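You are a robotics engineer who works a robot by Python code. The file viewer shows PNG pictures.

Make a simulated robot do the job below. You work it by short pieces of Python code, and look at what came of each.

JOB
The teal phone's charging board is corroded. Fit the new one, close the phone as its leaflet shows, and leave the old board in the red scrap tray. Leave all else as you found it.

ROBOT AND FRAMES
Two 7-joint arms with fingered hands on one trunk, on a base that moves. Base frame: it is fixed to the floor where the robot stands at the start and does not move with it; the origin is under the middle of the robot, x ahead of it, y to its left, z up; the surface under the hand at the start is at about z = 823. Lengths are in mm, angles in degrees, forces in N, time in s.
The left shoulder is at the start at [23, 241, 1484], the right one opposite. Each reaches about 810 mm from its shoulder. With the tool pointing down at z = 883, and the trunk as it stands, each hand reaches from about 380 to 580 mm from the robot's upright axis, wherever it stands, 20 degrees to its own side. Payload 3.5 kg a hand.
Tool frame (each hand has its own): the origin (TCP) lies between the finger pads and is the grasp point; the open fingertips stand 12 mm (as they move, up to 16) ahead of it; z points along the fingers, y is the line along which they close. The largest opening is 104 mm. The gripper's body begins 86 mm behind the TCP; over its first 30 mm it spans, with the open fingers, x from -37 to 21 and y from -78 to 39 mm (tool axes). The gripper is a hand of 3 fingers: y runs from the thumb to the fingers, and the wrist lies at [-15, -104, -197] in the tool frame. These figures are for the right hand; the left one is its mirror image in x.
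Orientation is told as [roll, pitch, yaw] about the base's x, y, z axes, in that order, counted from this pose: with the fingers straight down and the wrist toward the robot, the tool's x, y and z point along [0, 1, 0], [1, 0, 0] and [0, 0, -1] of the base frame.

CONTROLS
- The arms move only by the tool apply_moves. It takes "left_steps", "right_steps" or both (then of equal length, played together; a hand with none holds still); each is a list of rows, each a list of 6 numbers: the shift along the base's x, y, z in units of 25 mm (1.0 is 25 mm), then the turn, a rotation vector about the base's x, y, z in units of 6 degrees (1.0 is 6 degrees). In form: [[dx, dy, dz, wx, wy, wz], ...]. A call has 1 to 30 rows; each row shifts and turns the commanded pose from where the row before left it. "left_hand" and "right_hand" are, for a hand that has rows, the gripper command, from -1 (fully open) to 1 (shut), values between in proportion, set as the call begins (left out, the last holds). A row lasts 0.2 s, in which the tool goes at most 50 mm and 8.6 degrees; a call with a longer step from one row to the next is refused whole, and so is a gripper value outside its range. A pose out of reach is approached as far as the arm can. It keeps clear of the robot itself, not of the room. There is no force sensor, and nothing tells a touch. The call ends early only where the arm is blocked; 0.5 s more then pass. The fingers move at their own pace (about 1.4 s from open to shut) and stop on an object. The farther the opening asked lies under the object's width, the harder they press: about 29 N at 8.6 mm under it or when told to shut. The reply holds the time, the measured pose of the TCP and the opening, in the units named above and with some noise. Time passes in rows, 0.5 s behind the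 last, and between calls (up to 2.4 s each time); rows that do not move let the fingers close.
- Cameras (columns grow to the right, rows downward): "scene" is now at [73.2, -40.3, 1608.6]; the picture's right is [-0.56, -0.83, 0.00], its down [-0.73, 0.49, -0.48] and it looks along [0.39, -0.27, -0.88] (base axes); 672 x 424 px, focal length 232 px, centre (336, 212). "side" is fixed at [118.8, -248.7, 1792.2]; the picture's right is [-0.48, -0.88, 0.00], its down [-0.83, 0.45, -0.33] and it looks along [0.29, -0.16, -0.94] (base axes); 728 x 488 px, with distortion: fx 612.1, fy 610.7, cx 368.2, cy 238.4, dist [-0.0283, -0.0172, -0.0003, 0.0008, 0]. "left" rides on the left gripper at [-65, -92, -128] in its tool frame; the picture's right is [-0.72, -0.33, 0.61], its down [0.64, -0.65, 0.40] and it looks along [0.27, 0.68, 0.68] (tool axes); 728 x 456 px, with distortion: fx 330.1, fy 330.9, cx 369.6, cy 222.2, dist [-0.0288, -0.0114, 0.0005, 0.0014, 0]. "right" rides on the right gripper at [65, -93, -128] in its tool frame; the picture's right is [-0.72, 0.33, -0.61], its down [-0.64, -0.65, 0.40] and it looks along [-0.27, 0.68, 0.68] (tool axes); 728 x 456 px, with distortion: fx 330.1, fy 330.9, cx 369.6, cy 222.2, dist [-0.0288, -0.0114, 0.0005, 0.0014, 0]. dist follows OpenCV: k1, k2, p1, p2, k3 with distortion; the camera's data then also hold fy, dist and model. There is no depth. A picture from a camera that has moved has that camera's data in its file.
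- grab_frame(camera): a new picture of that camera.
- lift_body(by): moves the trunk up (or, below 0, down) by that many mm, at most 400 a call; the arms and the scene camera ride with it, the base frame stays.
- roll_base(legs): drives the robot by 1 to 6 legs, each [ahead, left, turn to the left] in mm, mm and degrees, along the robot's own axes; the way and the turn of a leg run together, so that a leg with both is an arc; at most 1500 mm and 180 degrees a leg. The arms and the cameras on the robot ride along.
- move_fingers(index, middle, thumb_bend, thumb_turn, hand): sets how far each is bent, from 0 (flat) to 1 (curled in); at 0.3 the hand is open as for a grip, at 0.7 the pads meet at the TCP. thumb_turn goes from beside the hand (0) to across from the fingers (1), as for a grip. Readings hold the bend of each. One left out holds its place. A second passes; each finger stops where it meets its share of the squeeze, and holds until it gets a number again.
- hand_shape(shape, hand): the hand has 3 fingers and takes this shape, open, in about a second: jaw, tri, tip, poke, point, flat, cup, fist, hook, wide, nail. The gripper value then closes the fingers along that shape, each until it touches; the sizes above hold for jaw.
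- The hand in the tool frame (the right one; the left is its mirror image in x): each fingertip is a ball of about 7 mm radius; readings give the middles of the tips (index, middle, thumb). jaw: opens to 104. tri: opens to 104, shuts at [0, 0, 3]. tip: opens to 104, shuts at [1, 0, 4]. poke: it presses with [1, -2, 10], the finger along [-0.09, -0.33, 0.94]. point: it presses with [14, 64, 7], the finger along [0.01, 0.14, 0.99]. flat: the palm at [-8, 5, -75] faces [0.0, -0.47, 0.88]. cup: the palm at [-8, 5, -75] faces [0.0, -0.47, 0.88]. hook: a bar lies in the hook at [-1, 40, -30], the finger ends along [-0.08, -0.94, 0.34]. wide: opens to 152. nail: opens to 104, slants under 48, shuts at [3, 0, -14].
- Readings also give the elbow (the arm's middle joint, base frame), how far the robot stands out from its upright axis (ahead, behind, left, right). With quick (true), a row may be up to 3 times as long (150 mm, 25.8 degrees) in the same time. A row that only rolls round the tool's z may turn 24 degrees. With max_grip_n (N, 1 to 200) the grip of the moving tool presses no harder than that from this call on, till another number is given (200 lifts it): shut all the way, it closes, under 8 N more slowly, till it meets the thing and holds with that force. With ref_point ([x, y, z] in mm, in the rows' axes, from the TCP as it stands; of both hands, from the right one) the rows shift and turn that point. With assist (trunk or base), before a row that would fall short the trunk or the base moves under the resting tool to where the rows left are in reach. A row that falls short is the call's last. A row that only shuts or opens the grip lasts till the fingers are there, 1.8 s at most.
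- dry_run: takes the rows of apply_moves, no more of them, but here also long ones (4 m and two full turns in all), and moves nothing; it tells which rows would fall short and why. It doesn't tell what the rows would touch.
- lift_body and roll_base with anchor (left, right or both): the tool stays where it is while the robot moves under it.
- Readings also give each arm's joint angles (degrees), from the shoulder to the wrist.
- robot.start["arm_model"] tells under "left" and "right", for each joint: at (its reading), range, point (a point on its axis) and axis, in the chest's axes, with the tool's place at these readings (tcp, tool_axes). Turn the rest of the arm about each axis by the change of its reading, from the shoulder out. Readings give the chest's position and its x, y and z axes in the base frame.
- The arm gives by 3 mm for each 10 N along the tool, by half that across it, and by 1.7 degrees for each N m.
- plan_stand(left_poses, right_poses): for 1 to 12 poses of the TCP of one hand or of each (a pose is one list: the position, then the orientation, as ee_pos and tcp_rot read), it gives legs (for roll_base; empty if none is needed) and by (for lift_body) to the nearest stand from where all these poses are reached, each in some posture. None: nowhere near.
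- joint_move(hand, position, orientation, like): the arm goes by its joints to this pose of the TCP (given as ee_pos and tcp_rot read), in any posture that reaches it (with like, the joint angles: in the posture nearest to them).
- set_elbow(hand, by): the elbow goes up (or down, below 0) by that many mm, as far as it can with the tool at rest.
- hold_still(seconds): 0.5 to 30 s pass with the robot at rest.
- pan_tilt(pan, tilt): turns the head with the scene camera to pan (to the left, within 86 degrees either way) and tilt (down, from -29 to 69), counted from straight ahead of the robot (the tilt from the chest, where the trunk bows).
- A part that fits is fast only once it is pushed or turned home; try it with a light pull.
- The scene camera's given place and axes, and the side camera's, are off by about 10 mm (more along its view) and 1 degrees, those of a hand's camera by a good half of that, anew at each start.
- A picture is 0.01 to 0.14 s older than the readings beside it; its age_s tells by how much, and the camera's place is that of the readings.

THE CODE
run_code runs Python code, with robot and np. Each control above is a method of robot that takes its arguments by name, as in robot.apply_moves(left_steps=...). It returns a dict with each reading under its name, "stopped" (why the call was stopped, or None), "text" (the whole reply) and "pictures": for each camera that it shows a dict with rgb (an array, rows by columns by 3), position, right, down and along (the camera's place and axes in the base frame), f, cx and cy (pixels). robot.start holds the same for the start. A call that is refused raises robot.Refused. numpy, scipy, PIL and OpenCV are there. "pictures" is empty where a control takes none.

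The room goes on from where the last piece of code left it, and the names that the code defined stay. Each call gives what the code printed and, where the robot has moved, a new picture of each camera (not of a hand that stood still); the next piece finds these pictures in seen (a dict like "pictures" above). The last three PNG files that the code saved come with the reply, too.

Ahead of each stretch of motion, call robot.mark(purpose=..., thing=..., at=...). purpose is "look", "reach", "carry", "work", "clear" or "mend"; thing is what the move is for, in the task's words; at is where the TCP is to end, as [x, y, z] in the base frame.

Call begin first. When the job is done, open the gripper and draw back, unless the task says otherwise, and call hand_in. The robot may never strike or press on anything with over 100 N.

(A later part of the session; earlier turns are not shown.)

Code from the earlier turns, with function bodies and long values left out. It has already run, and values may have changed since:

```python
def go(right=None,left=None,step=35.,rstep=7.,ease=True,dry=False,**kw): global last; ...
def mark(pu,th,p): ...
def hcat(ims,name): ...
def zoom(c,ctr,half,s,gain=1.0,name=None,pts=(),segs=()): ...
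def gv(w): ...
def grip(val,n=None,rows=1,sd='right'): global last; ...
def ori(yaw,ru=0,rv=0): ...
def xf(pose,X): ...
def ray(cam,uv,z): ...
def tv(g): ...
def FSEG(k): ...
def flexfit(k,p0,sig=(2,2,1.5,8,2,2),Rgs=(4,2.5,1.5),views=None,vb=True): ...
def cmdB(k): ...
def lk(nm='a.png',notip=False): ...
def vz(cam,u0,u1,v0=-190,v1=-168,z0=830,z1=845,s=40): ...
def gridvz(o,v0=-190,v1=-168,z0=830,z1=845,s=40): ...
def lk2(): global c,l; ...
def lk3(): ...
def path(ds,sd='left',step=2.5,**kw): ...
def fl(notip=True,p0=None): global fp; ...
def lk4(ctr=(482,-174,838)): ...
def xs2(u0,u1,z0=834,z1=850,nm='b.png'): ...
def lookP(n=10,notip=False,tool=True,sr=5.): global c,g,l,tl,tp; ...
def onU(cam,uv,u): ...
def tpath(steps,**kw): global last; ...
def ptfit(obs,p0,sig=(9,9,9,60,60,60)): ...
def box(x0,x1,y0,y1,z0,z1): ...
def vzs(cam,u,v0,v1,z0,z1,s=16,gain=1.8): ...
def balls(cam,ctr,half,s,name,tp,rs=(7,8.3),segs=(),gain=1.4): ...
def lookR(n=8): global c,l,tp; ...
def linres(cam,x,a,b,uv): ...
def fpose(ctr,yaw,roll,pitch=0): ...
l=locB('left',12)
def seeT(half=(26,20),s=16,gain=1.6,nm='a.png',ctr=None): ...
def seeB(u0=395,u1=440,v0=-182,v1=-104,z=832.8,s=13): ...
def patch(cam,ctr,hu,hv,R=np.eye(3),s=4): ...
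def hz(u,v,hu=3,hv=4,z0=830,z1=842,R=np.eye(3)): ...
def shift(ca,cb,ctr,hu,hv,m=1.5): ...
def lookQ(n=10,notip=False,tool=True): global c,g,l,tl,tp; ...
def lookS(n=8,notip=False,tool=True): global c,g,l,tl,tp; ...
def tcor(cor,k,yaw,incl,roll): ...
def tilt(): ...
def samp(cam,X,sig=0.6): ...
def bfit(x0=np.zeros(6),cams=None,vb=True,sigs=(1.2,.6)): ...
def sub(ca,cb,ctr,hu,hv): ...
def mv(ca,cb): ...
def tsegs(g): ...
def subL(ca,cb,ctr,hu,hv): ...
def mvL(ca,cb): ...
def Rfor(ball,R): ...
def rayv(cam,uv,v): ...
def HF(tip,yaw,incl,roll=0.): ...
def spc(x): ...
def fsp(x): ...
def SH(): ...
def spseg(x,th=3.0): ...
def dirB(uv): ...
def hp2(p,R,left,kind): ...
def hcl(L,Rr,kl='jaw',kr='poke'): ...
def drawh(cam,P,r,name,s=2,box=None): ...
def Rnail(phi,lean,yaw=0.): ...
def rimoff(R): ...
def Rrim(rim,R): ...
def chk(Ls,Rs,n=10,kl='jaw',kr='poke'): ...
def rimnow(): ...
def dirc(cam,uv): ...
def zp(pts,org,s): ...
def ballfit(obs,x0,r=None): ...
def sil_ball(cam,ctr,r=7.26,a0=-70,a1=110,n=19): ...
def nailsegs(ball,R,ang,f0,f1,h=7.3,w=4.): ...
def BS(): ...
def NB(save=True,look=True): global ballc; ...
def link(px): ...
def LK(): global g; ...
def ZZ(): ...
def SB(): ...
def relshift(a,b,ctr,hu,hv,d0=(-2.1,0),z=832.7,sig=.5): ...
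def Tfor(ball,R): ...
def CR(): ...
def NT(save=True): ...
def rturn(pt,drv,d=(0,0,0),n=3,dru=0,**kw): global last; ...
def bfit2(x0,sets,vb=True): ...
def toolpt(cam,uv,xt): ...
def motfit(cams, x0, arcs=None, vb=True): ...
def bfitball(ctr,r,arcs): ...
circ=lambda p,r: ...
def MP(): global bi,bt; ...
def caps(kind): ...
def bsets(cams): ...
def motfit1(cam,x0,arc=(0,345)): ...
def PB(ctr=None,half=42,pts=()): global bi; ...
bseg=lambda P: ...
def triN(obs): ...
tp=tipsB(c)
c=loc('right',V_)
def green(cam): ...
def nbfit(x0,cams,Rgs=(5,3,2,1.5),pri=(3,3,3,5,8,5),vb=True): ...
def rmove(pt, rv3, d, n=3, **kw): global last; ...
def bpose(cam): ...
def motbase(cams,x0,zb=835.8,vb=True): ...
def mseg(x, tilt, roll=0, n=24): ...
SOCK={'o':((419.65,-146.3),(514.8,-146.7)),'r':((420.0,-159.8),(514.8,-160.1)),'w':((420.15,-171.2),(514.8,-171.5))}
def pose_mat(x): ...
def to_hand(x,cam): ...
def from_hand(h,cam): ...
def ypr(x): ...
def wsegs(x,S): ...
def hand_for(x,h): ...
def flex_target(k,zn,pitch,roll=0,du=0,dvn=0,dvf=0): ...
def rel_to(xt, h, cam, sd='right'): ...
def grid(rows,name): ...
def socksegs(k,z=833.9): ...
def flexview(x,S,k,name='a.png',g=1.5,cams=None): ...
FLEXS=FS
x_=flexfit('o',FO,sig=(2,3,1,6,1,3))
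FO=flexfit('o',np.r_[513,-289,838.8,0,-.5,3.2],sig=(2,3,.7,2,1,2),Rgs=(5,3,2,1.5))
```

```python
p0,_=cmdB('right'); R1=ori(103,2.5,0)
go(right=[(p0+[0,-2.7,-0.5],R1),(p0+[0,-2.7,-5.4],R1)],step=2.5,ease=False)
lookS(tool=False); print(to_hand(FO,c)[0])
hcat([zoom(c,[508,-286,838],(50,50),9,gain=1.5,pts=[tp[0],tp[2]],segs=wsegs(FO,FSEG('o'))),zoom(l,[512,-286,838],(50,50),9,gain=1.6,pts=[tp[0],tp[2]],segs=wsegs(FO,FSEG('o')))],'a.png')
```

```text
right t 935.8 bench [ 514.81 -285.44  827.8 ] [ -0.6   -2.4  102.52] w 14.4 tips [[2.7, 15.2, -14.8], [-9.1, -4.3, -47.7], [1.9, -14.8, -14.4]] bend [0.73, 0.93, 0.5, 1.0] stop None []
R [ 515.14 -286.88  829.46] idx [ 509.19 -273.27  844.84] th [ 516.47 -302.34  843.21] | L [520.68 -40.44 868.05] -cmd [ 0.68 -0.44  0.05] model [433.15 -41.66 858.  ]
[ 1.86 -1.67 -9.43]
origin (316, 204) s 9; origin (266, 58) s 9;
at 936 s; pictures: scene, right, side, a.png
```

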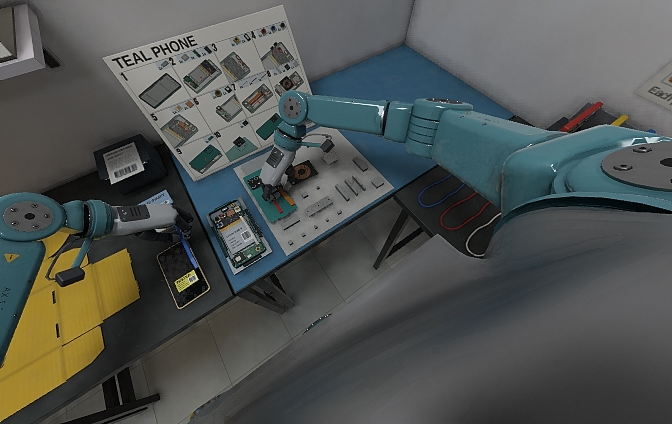

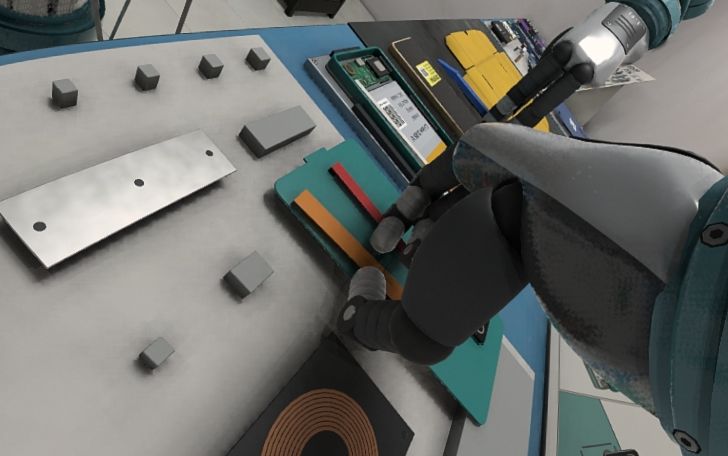

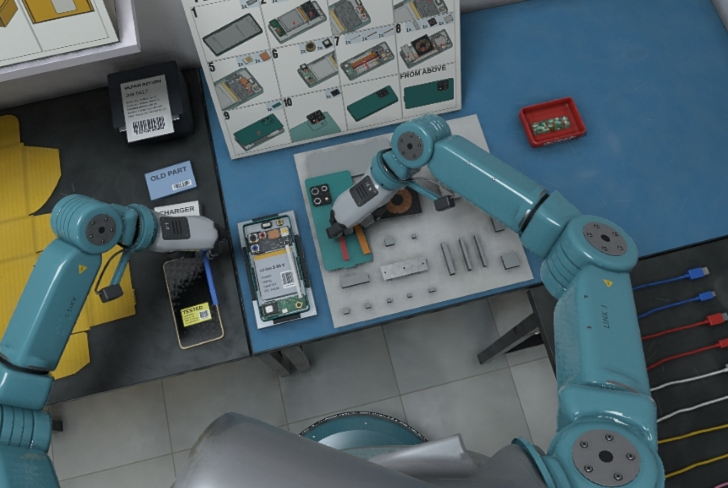

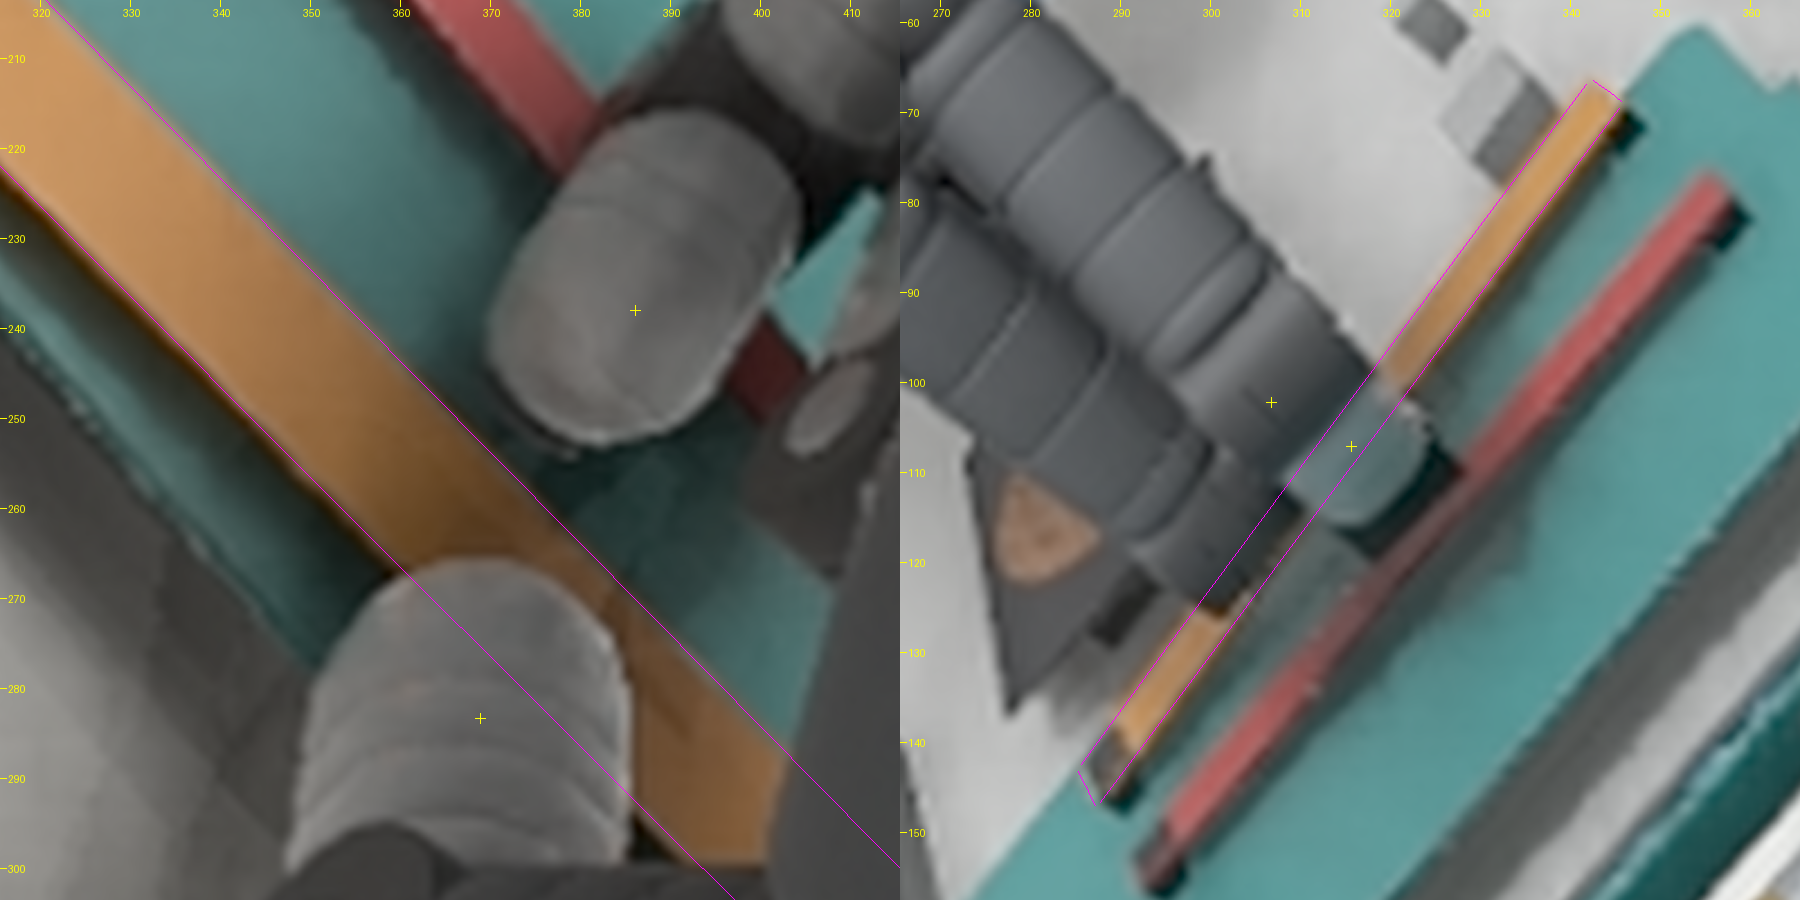

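```python
grip(1,5,rows=6)
path([(0,0,6)],sd='right',step=1.5)
lookS(tool=False)
x_=flexfit('o',FO+[0,0,5,0,0,0],sig=(2,3,2,6,2,3),Rgs=(5,3,2,1.5)); print(ypr(x_),to_hand(x_,c)[0])
hcat([zoom(c,[500,-286,842],(70,70),6.4,gain=1.5,pts=[tp[0],tp[2]],segs=wsegs(x_,FSEG('o'))),zoom(l,[512,-286,842],(55,55),8,gain=1.6,pts=[tp[0],tp[2]],segs=wsegs(x_,FSEG('o')))],'a.png')
```

```text
right t 937.5 bench [ 514.71 -285.47  828.3 ] [ -0.6   -2.4  102.52] w 5.5 tips [[4.4, 7.7, -15.0], [-8.5, -4.2, -56.2], [3.8, -11.0, -15.9]] bend [0.75, 0.99, 0.5, 1.0] stop None []
right t 938.8 bench [ 514.71 -287.02  833.  ] [ -0.6   -2.4  102.52] w 5.4 tips [[4.4, 7.7, -15.0], [-7.6, -4.8, -57.0], [3.8, -11.0, -15.9]] bend [0.75, 1.0, 0.5, 1.0] stop None []
R [ 514.56 -287.42  833.87] idx [ 508.57 -281.49  849.12] th [ 513.21 -299.64  849.27] | L [520.62 -40.52 868.05] -cmd [ 0.62 -0.52  0.05] model [433.09 -41.74 857.98]
pose [ 512.63 -290.68  842.57    0.02   -0.03    6.38] n [39, 72] med 0.16 sd [0.07 0.07 0.05 0.37 0.09 0.13]
[ 6.38 -0.03  0.01] [ 2.49 -2.41 -8.83]
origin (287, 173) s 6.4; origin (258, 51) s 8;
at 939 s; pictures: scene, right, side, a.png
```

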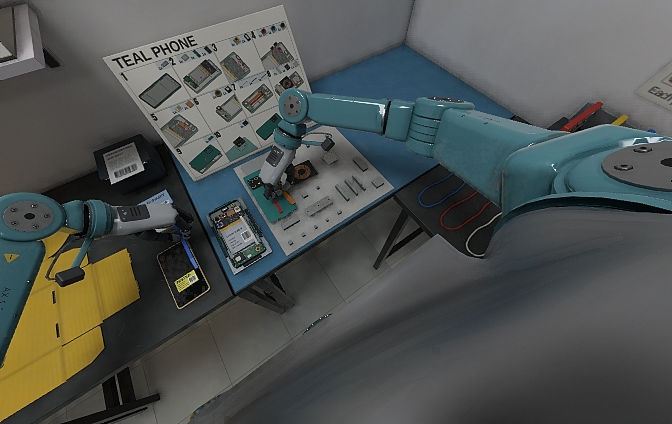

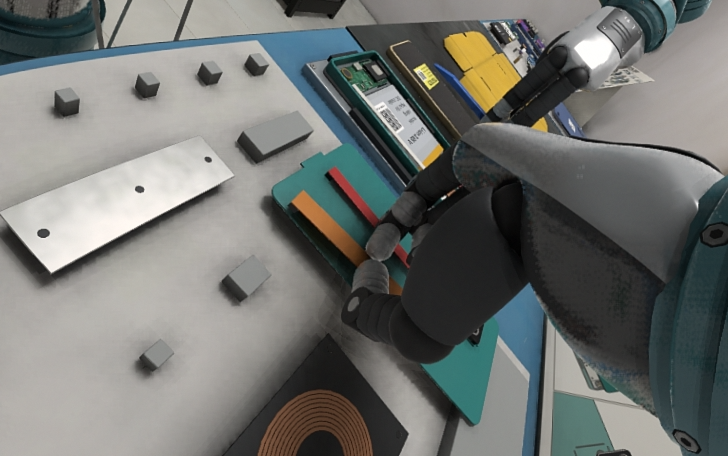

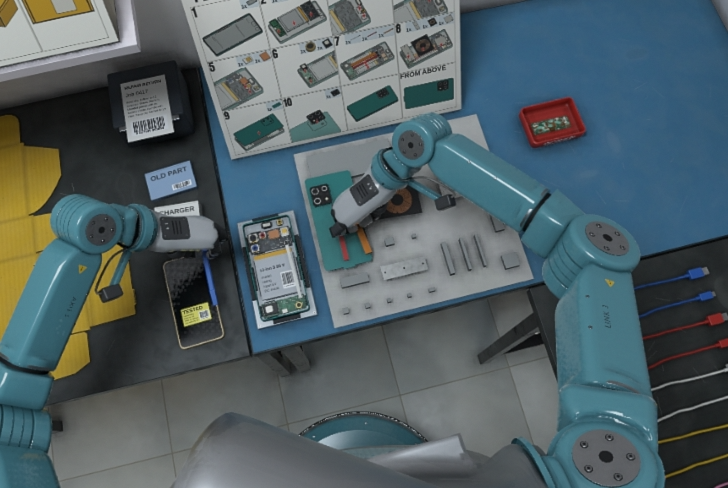

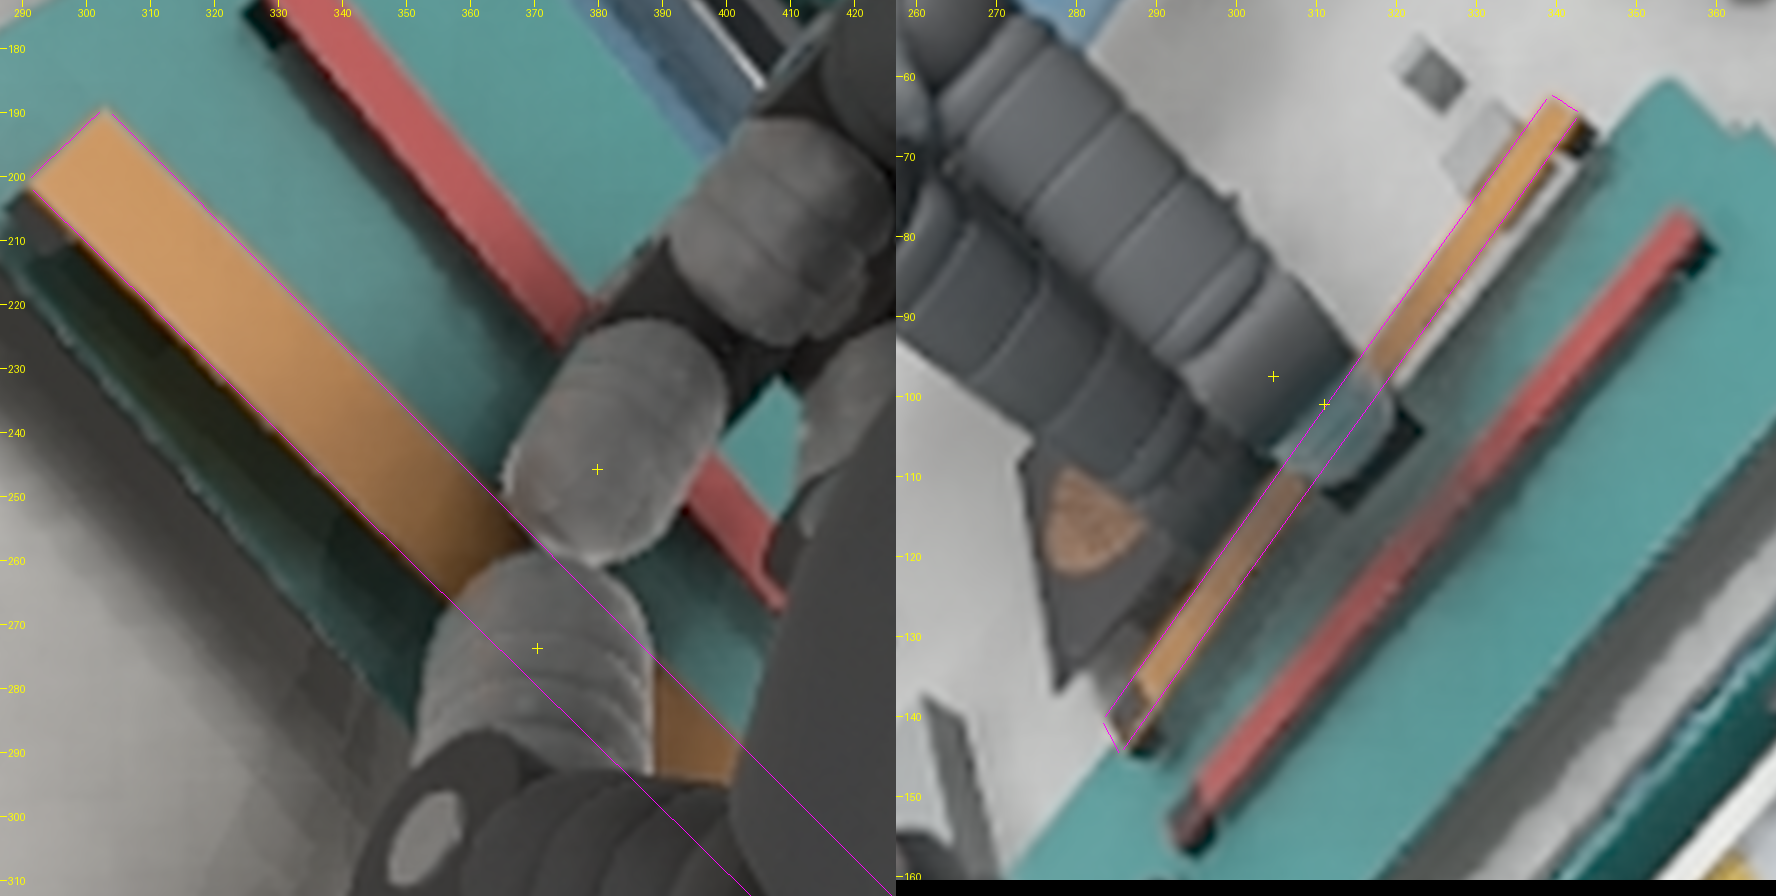

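```python
HO=to_hand(x_,c)
mark('carry','orange flex cable',[470,-143.5,830])
p0,R0_=cmdB('right')
pT,RT_=hand_for(flex_target('o',842,-1.2,0,dvn=-2,dvf=-2),HO); print(pT)
wp=[(p0+[0,0,10],R0_),(np.array([485,-210,846.]),RT_),(pT+[0,0,3],RT_),(pT,RT_)]
chk([cmdB('left')]*4,wp,3,kr='tip')
if hcl(cmdB('left'),wp[-1],kr='tip')[0]>14:
    go(right=wp,step=18)
    lookS(tool=False)
    xo=from_hand(HO,c); print(ypr(xo),xf(xo,[(-47.4,0,-4),(47.4,0,-4)]).round(2))
    flexview(xo,FLEXS('o'),'o')
```

```text
[ 469.42 -145.48  838.34]
[(168, 832, 856), (129, 833, 856), (93, 833, 856), (93, 833, 856), (64, 831, 856), (37, 829, 856), (37, 829, 856), (37, 827, 856), (37, 826, 856)]
right t 941.3 bench [ 470.   -143.79  837.6 ] [-1.9  -2.3  95.72] w 1.9 tips [[3.4, 6.5, -14.3], [-8.1, -3.1, -56.8], [1.9, -9.8, -16.1]] bend [0.76, 1.0, 0.5, 1.0] stop None []
R [ 470.71 -143.13  838.77] idx [ 466.25 -137.6   853.19] th [ 469.31 -153.73  854.41] | L [520.59 -40.58 868.  ] -cmd [ 0.59 -0.58  0.  ] model [433.07 -41.8  857.94]
[-0.49 -1.39  0.06] [[ 420.92 -145.73  842.26]
 [ 515.68 -146.55  844.56]]
origin (428, 69) s 18; origin (332, 169) s 18; origin (281, 187) s 18; origin (428, 69) s 18; origin (332, 169) s 18; origin (281, 187) s 18;
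at 941 s; pictures: scene, right, side, a.png
```

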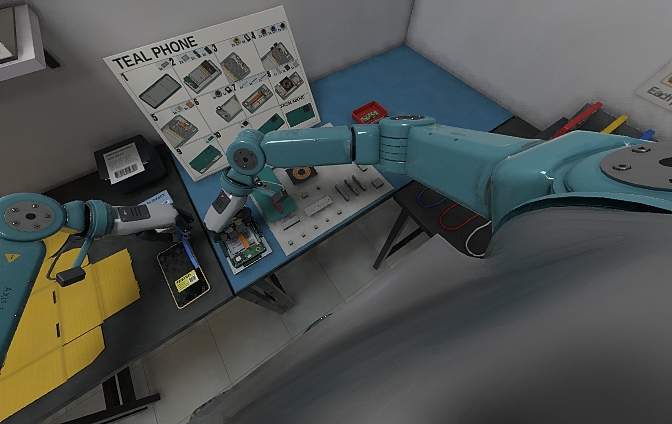

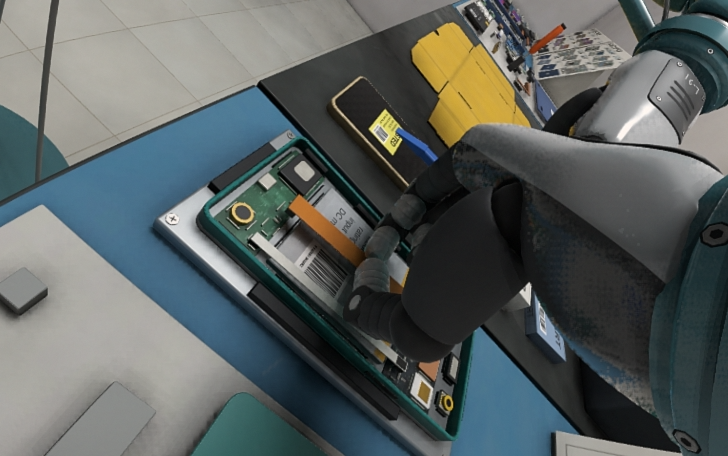

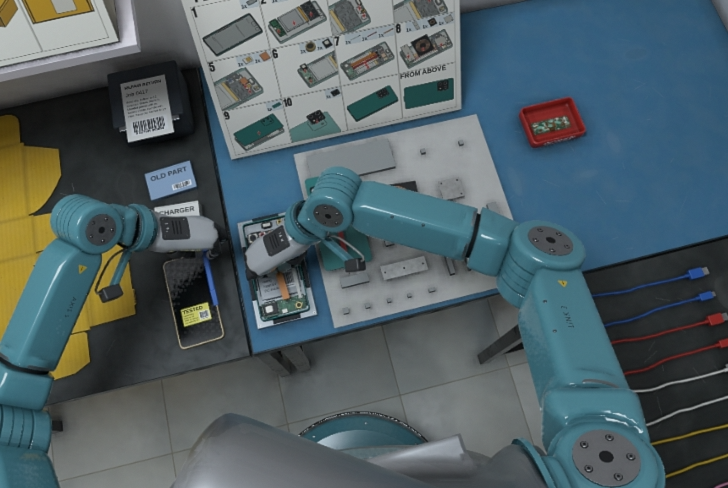

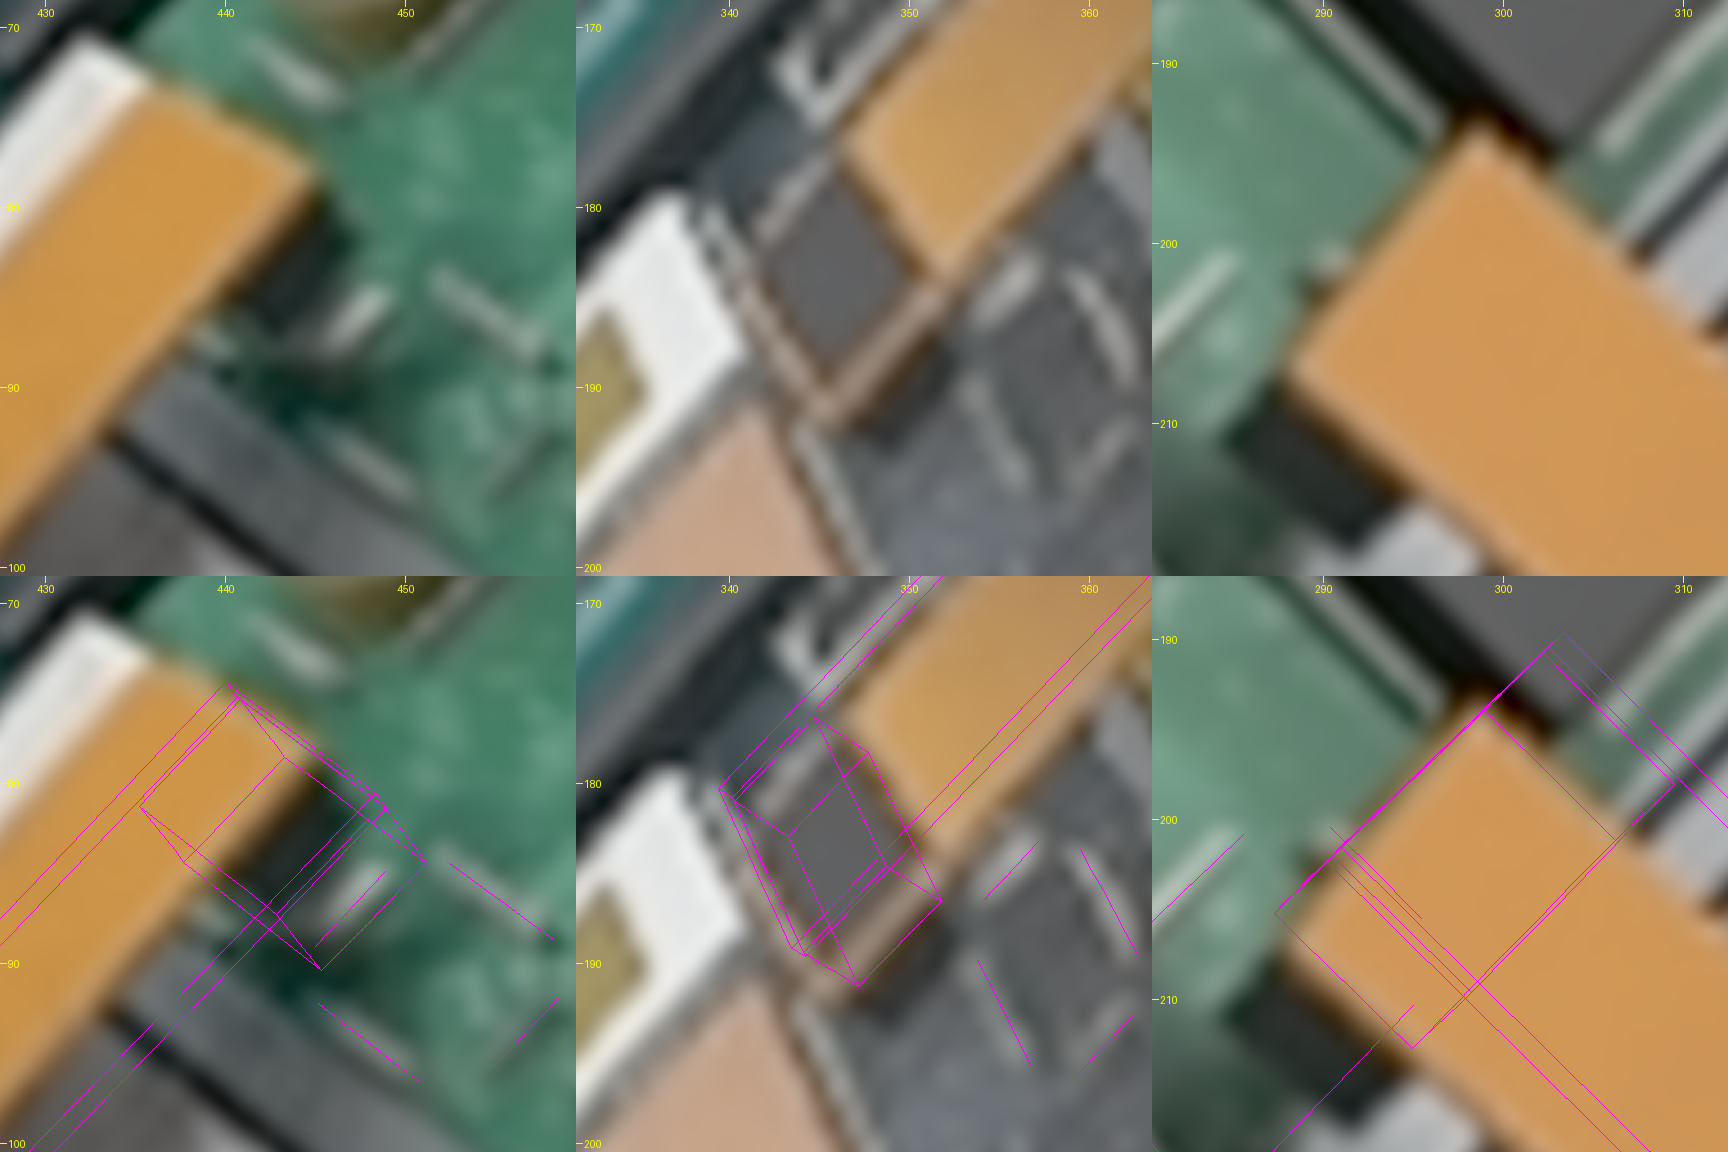

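```python
def zp(o,X,Y,s=18): return np.array([o[0]+X/s-.5,o[1]+Y/s-.5])
w_=5.6
pts_=[(l,(-50,w_,0),zp((428,69),322,172)),(l,(-50,-w_,0),zp((428,69),150,82)),(l,(50,w_,0),zp((332,169),822-576,415)),(c,(-50,w_,0),zp((281,187),1480-1152,122)),(c,(-50,-w_,0),zp((281,187),1283-1152,368)),(c,(-50,-w_+.3,-4),zp((281,187),1222-1152,440))]
x1=ptfit([(a,np.array(b,float),q) for a,b,q in pts_],xo,sig=(3,3,3,8,3,8)); print(ypr(x1))
xo=flexfit('o',x1,sig=(1,1,1,3,1,2),Rgs=(2,1.5)); print(ypr(xo),xf(xo,[(-47.4,0,-4),(47.4,0,-4)]).round(2)); HO=to_hand(xo,c); print(HO[0])
flexview(xo,FLEXS('o'),'o')
zoom(c,tp[0]*.5+tp[2]*.5,(60,60),7,gain=1.6,name='b.png',segs=wsegs(xo,FSEG('o')))
```

```text
res [-0.  -0.   0.2 -0.2 -0.2  0.3  0.2  0.2  0.1  0.  -0.4 -0.2]
[ 4.19 -1.6  -1.37]
pose [ 468.7  -146.47  847.7    -3.26   -1.47    3.9 ] n [40, 65] med 0.18 sd [0.07 0.07 0.05 0.35 0.1  0.12]
[ 3.94 -1.36 -3.3 ] [[ 421.53 -149.95  842.58]
 [ 516.08 -143.44  844.83]]
[ 2.03 -2.78 -9.12]
origin (424, 67) s 18; origin (332, 171) s 18; origin (278, 193) s 18; origin (424, 67) s 18; origin (332, 171) s 18; origin (278, 193) s 18; origin (317, 201) s 7;
at 941 s; pictures: a.png, b.png
```

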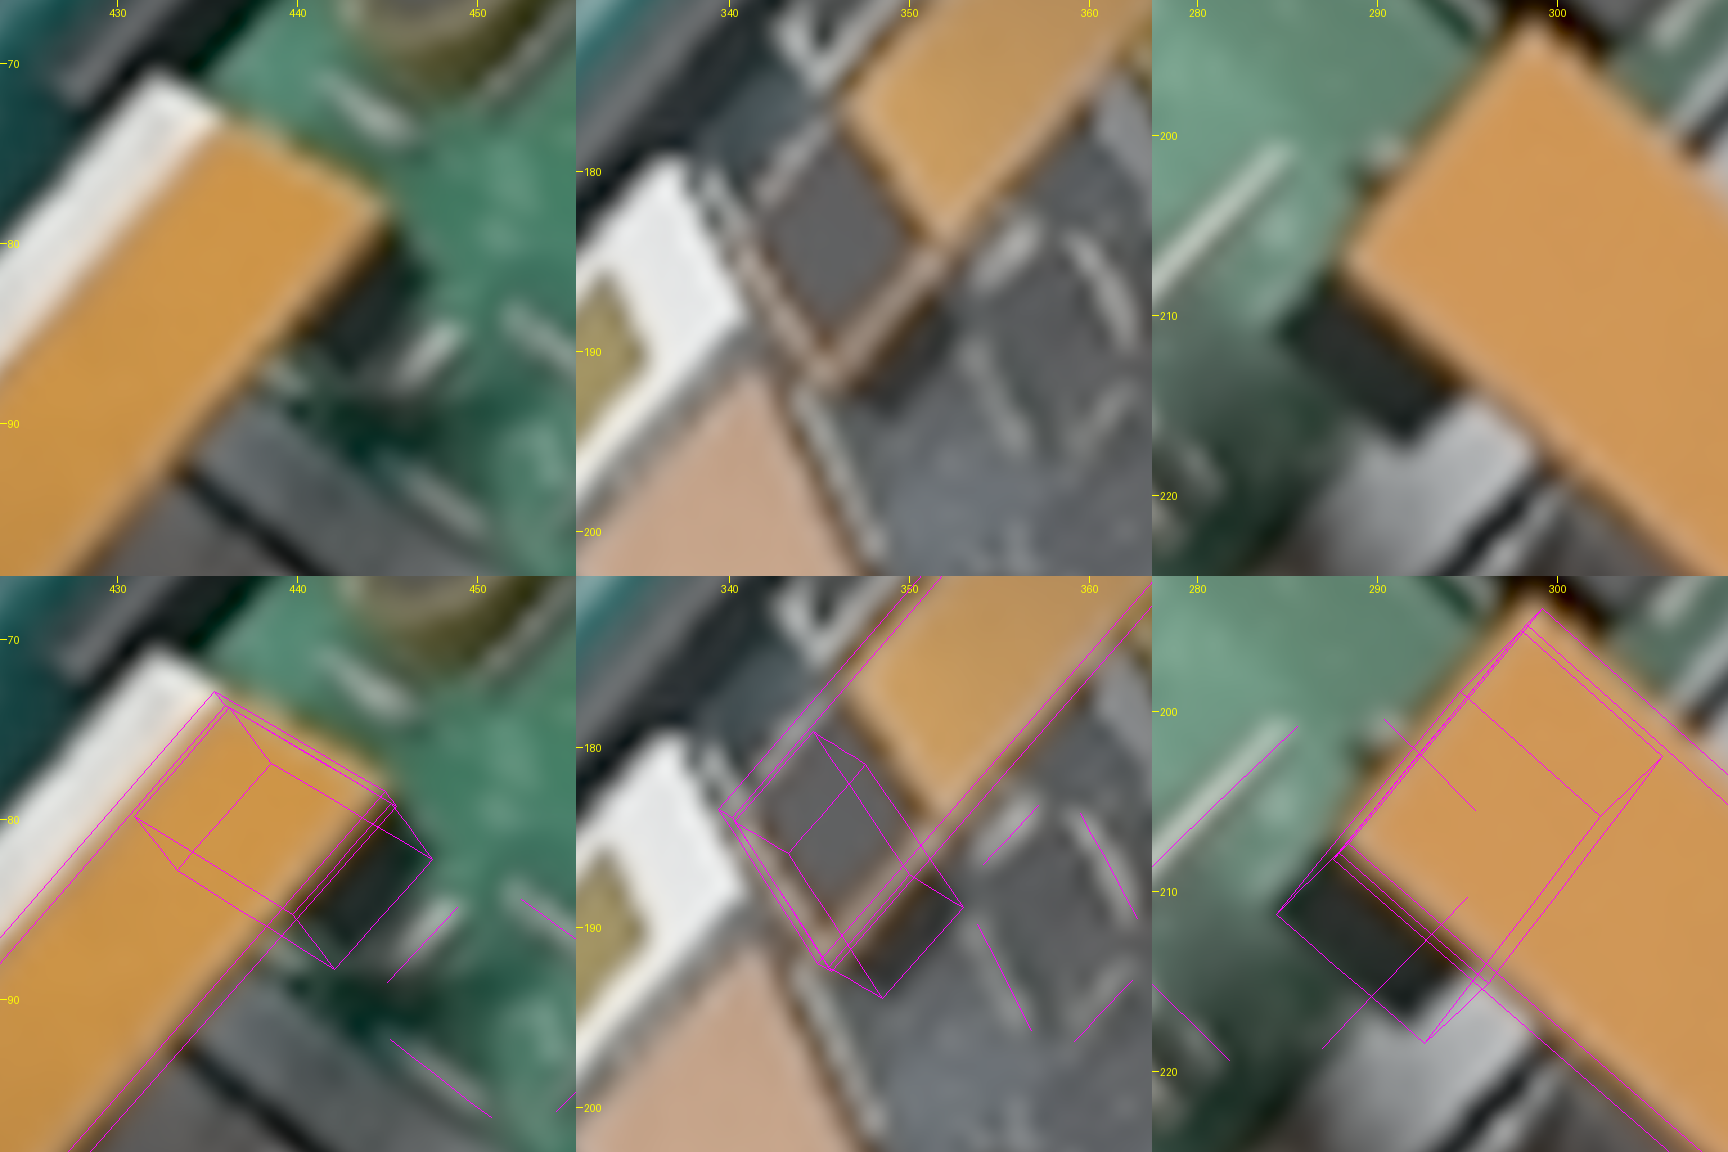

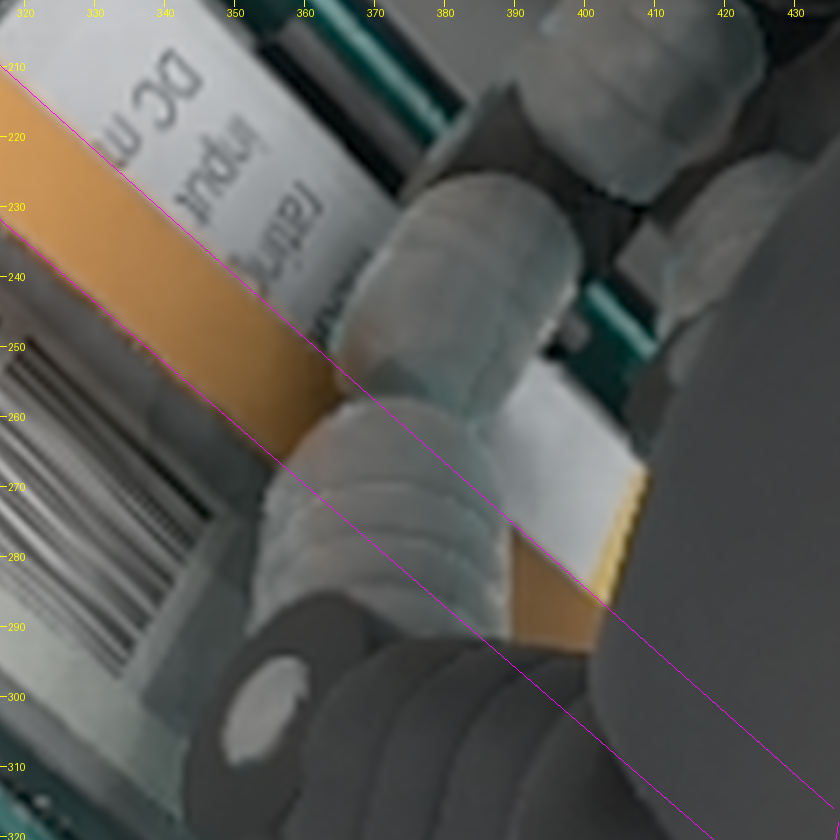

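```python
SOCK['o']=((419.75,-146.4),(514.7,-146.6))
HO=(HO[0]+c['Rt'].T@[-0.2,0,0],HO[1])
t=rel_to(flex_target('o',835.6,-2.0,-2),HO,c)
go(right=[t],step=3,rstep=1.5,max_grip_n=3)
def flexlook(k,h,fit=True,sig=(1,1,1,3,1,2)):
    lookS(tool=False); x=from_hand(h,c); print('carried',ypr(x),xf(x,[(-47.4,0,-4),(47.4,0,-4)]).round(2))
    if fit: x=flexfit(k,x,sig=sig,Rgs=(3,2,1.5),vb=False); print('fit',ypr(x),xf(x,[(-47.4,0,-4),(47.4,0,-4)]).round(2),'socket',SOCK[k])
    flexview(x,FLEXS(k),k); return x
xo=flexlook('o',HO)
```

```text
shift [-1.18  0.15 -6.35] turn [ 1.32 -0.6  -4.02]
right t 942.6 bench [ 469.16 -142.98  832.1 ] [-2.4  -3.5  92.02] w 0.1 tips [[4.1, 5.8, -13.8], [-7.9, -3.6, -53.9], [2.5, -8.9, -14.9]] bend [0.76, 0.98, 0.5, 1.0] stop None []
R [ 469.03 -142.61  832.82] idx [ 464.18 -137.8   846.76] th [ 466.24 -152.48  847.05] | L [520.65 -40.42 868.11] -cmd [ 0.65 -0.42  0.11] model [433.13 -41.65 858.04]
carried [ 0.11 -1.77 -2.07] [[ 419.28 -146.23  836.2 ]
 [ 514.03 -146.04  839.13]]
fit [ 1.48 -2.39 -1.75] [[ 419.87 -146.61  834.39]
 [ 514.56 -144.16  838.34]] socket ((419.75, -146.4), (514.7, -146.6))
origin (435, 74) s 18; origin (339, 173) s 18; origin (276, 195) s 18; origin (435, 74) s 18; origin (339, 173) s 18; origin (276, 195) s 18;
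at 943 s; pictures: scene, right, side, a.png
```

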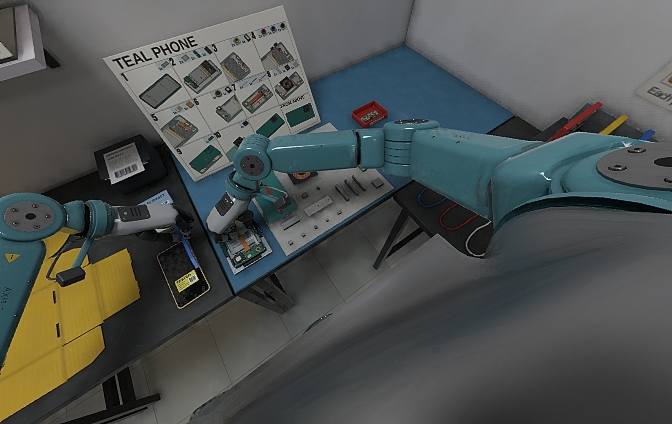

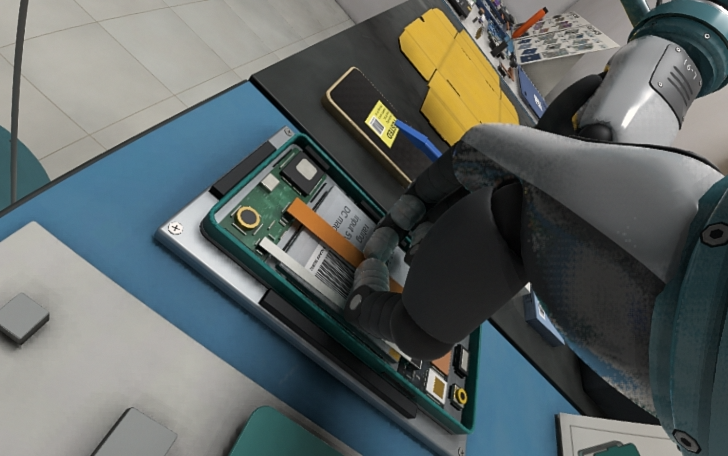

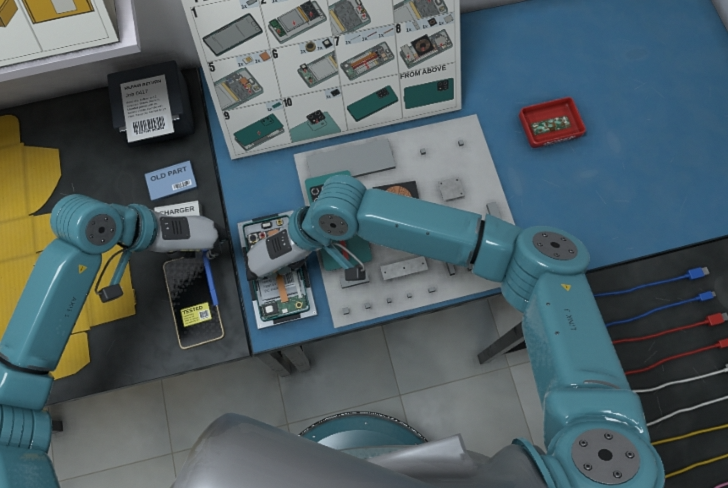

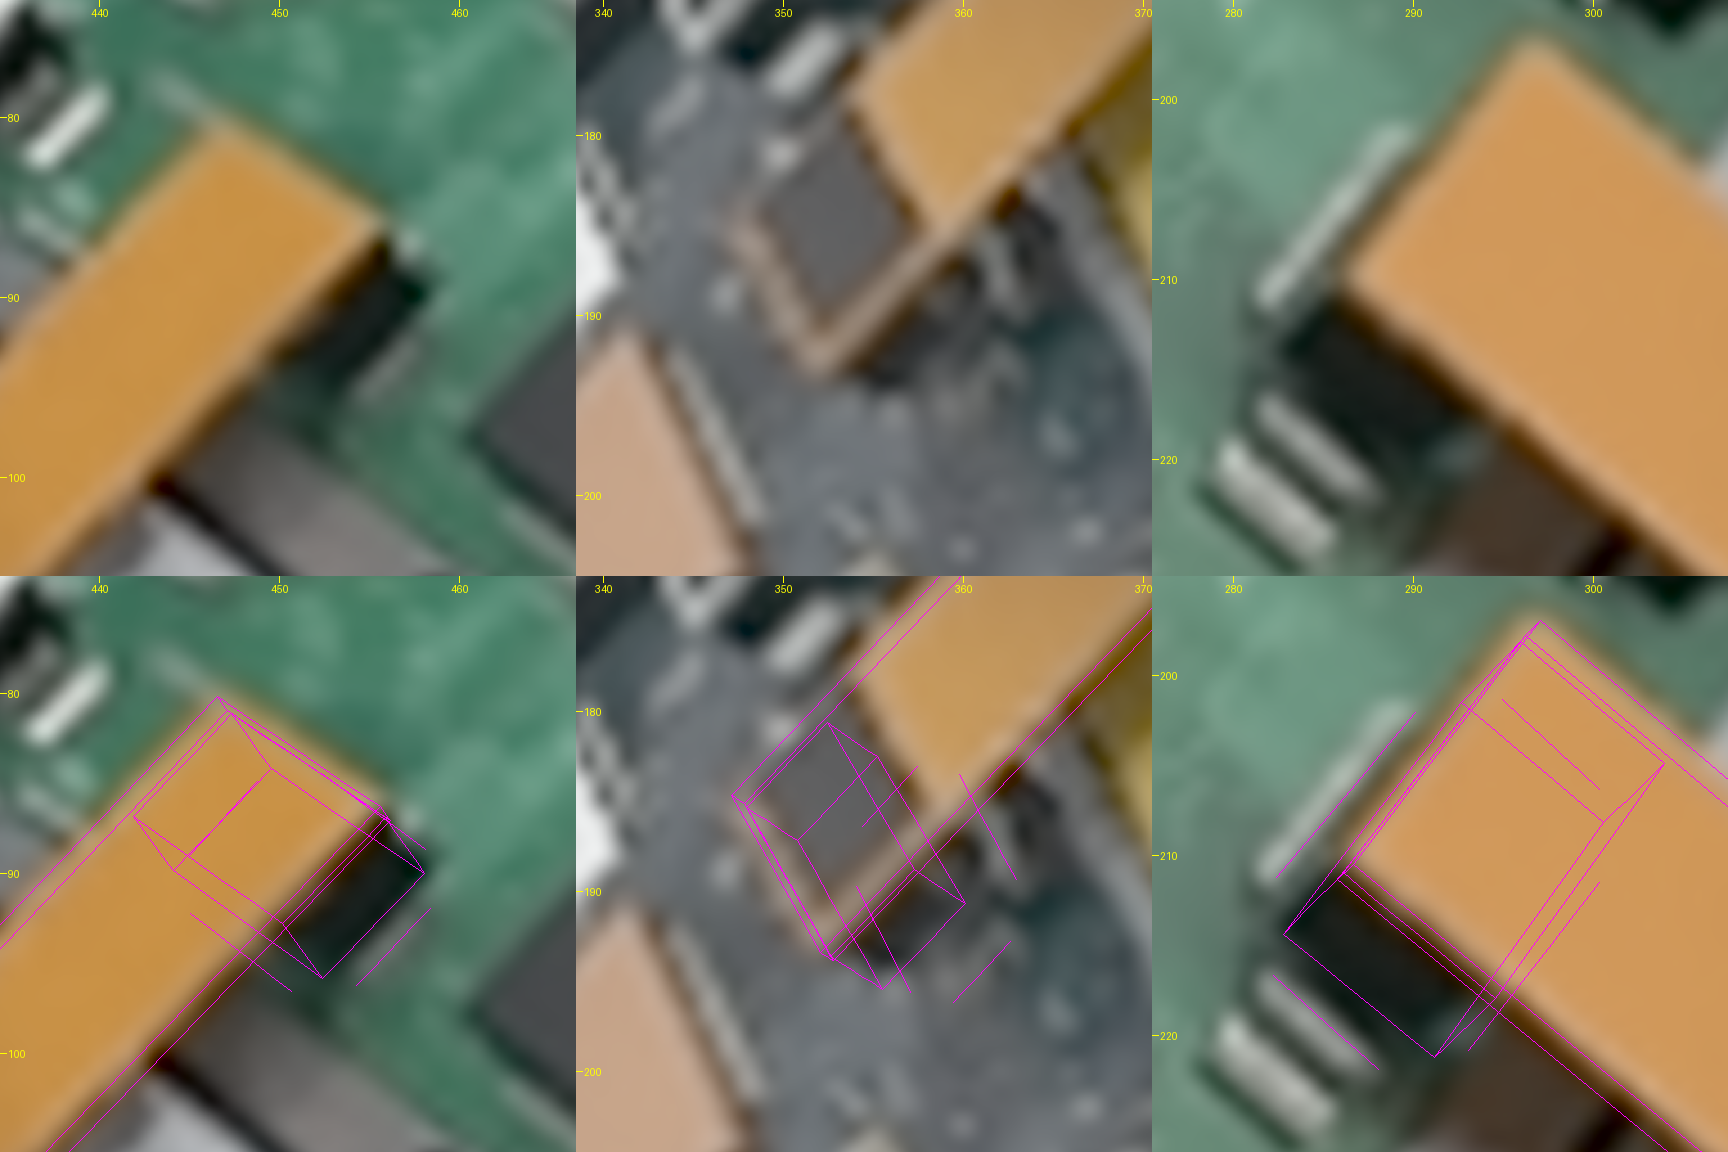

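```python
HO=to_hand(xo,c)
rmove([419.7,-146.6,834],[0,0,-1.45],[0.1,0.1,-1.7],n=3)
xo=flexlook('o',HO)
```

```text
right t 943.6 bench [ 469.16 -142.98  831.1 ] [-2.3  -3.4  90.52] w 0.1 tips [[4.1, 5.8, -13.8], [-7.9, -3.6, -53.9], [2.5, -8.9, -14.9]] bend [0.76, 0.98, 0.5, 1.0] stop None []
R [ 468.91 -143.44  831.3 ] idx [ 464.2  -138.5   845.24] th [ 465.87 -153.23  845.53] | L [520.65 -40.49 868.13] -cmd [ 0.65 -0.49  0.13] model [433.13 -41.71 858.06]
carried [-0.03 -2.36 -1.75] [[ 419.67 -146.14  832.89]
 [ 514.39 -146.19  836.8 ]]
fit [ 0.5  -1.9  -1.95] [[ 419.74 -146.39  833.07]
 [ 514.48 -145.57  836.21]] socket ((419.75, -146.4), (514.7, -146.6))
origin (436, 75) s 18; origin (341, 173) s 18; origin (276, 196) s 18; origin (436, 75) s 18; origin (341, 173) s 18; origin (276, 196) s 18;
at 944 s; pictures: scene, side, a.png
```

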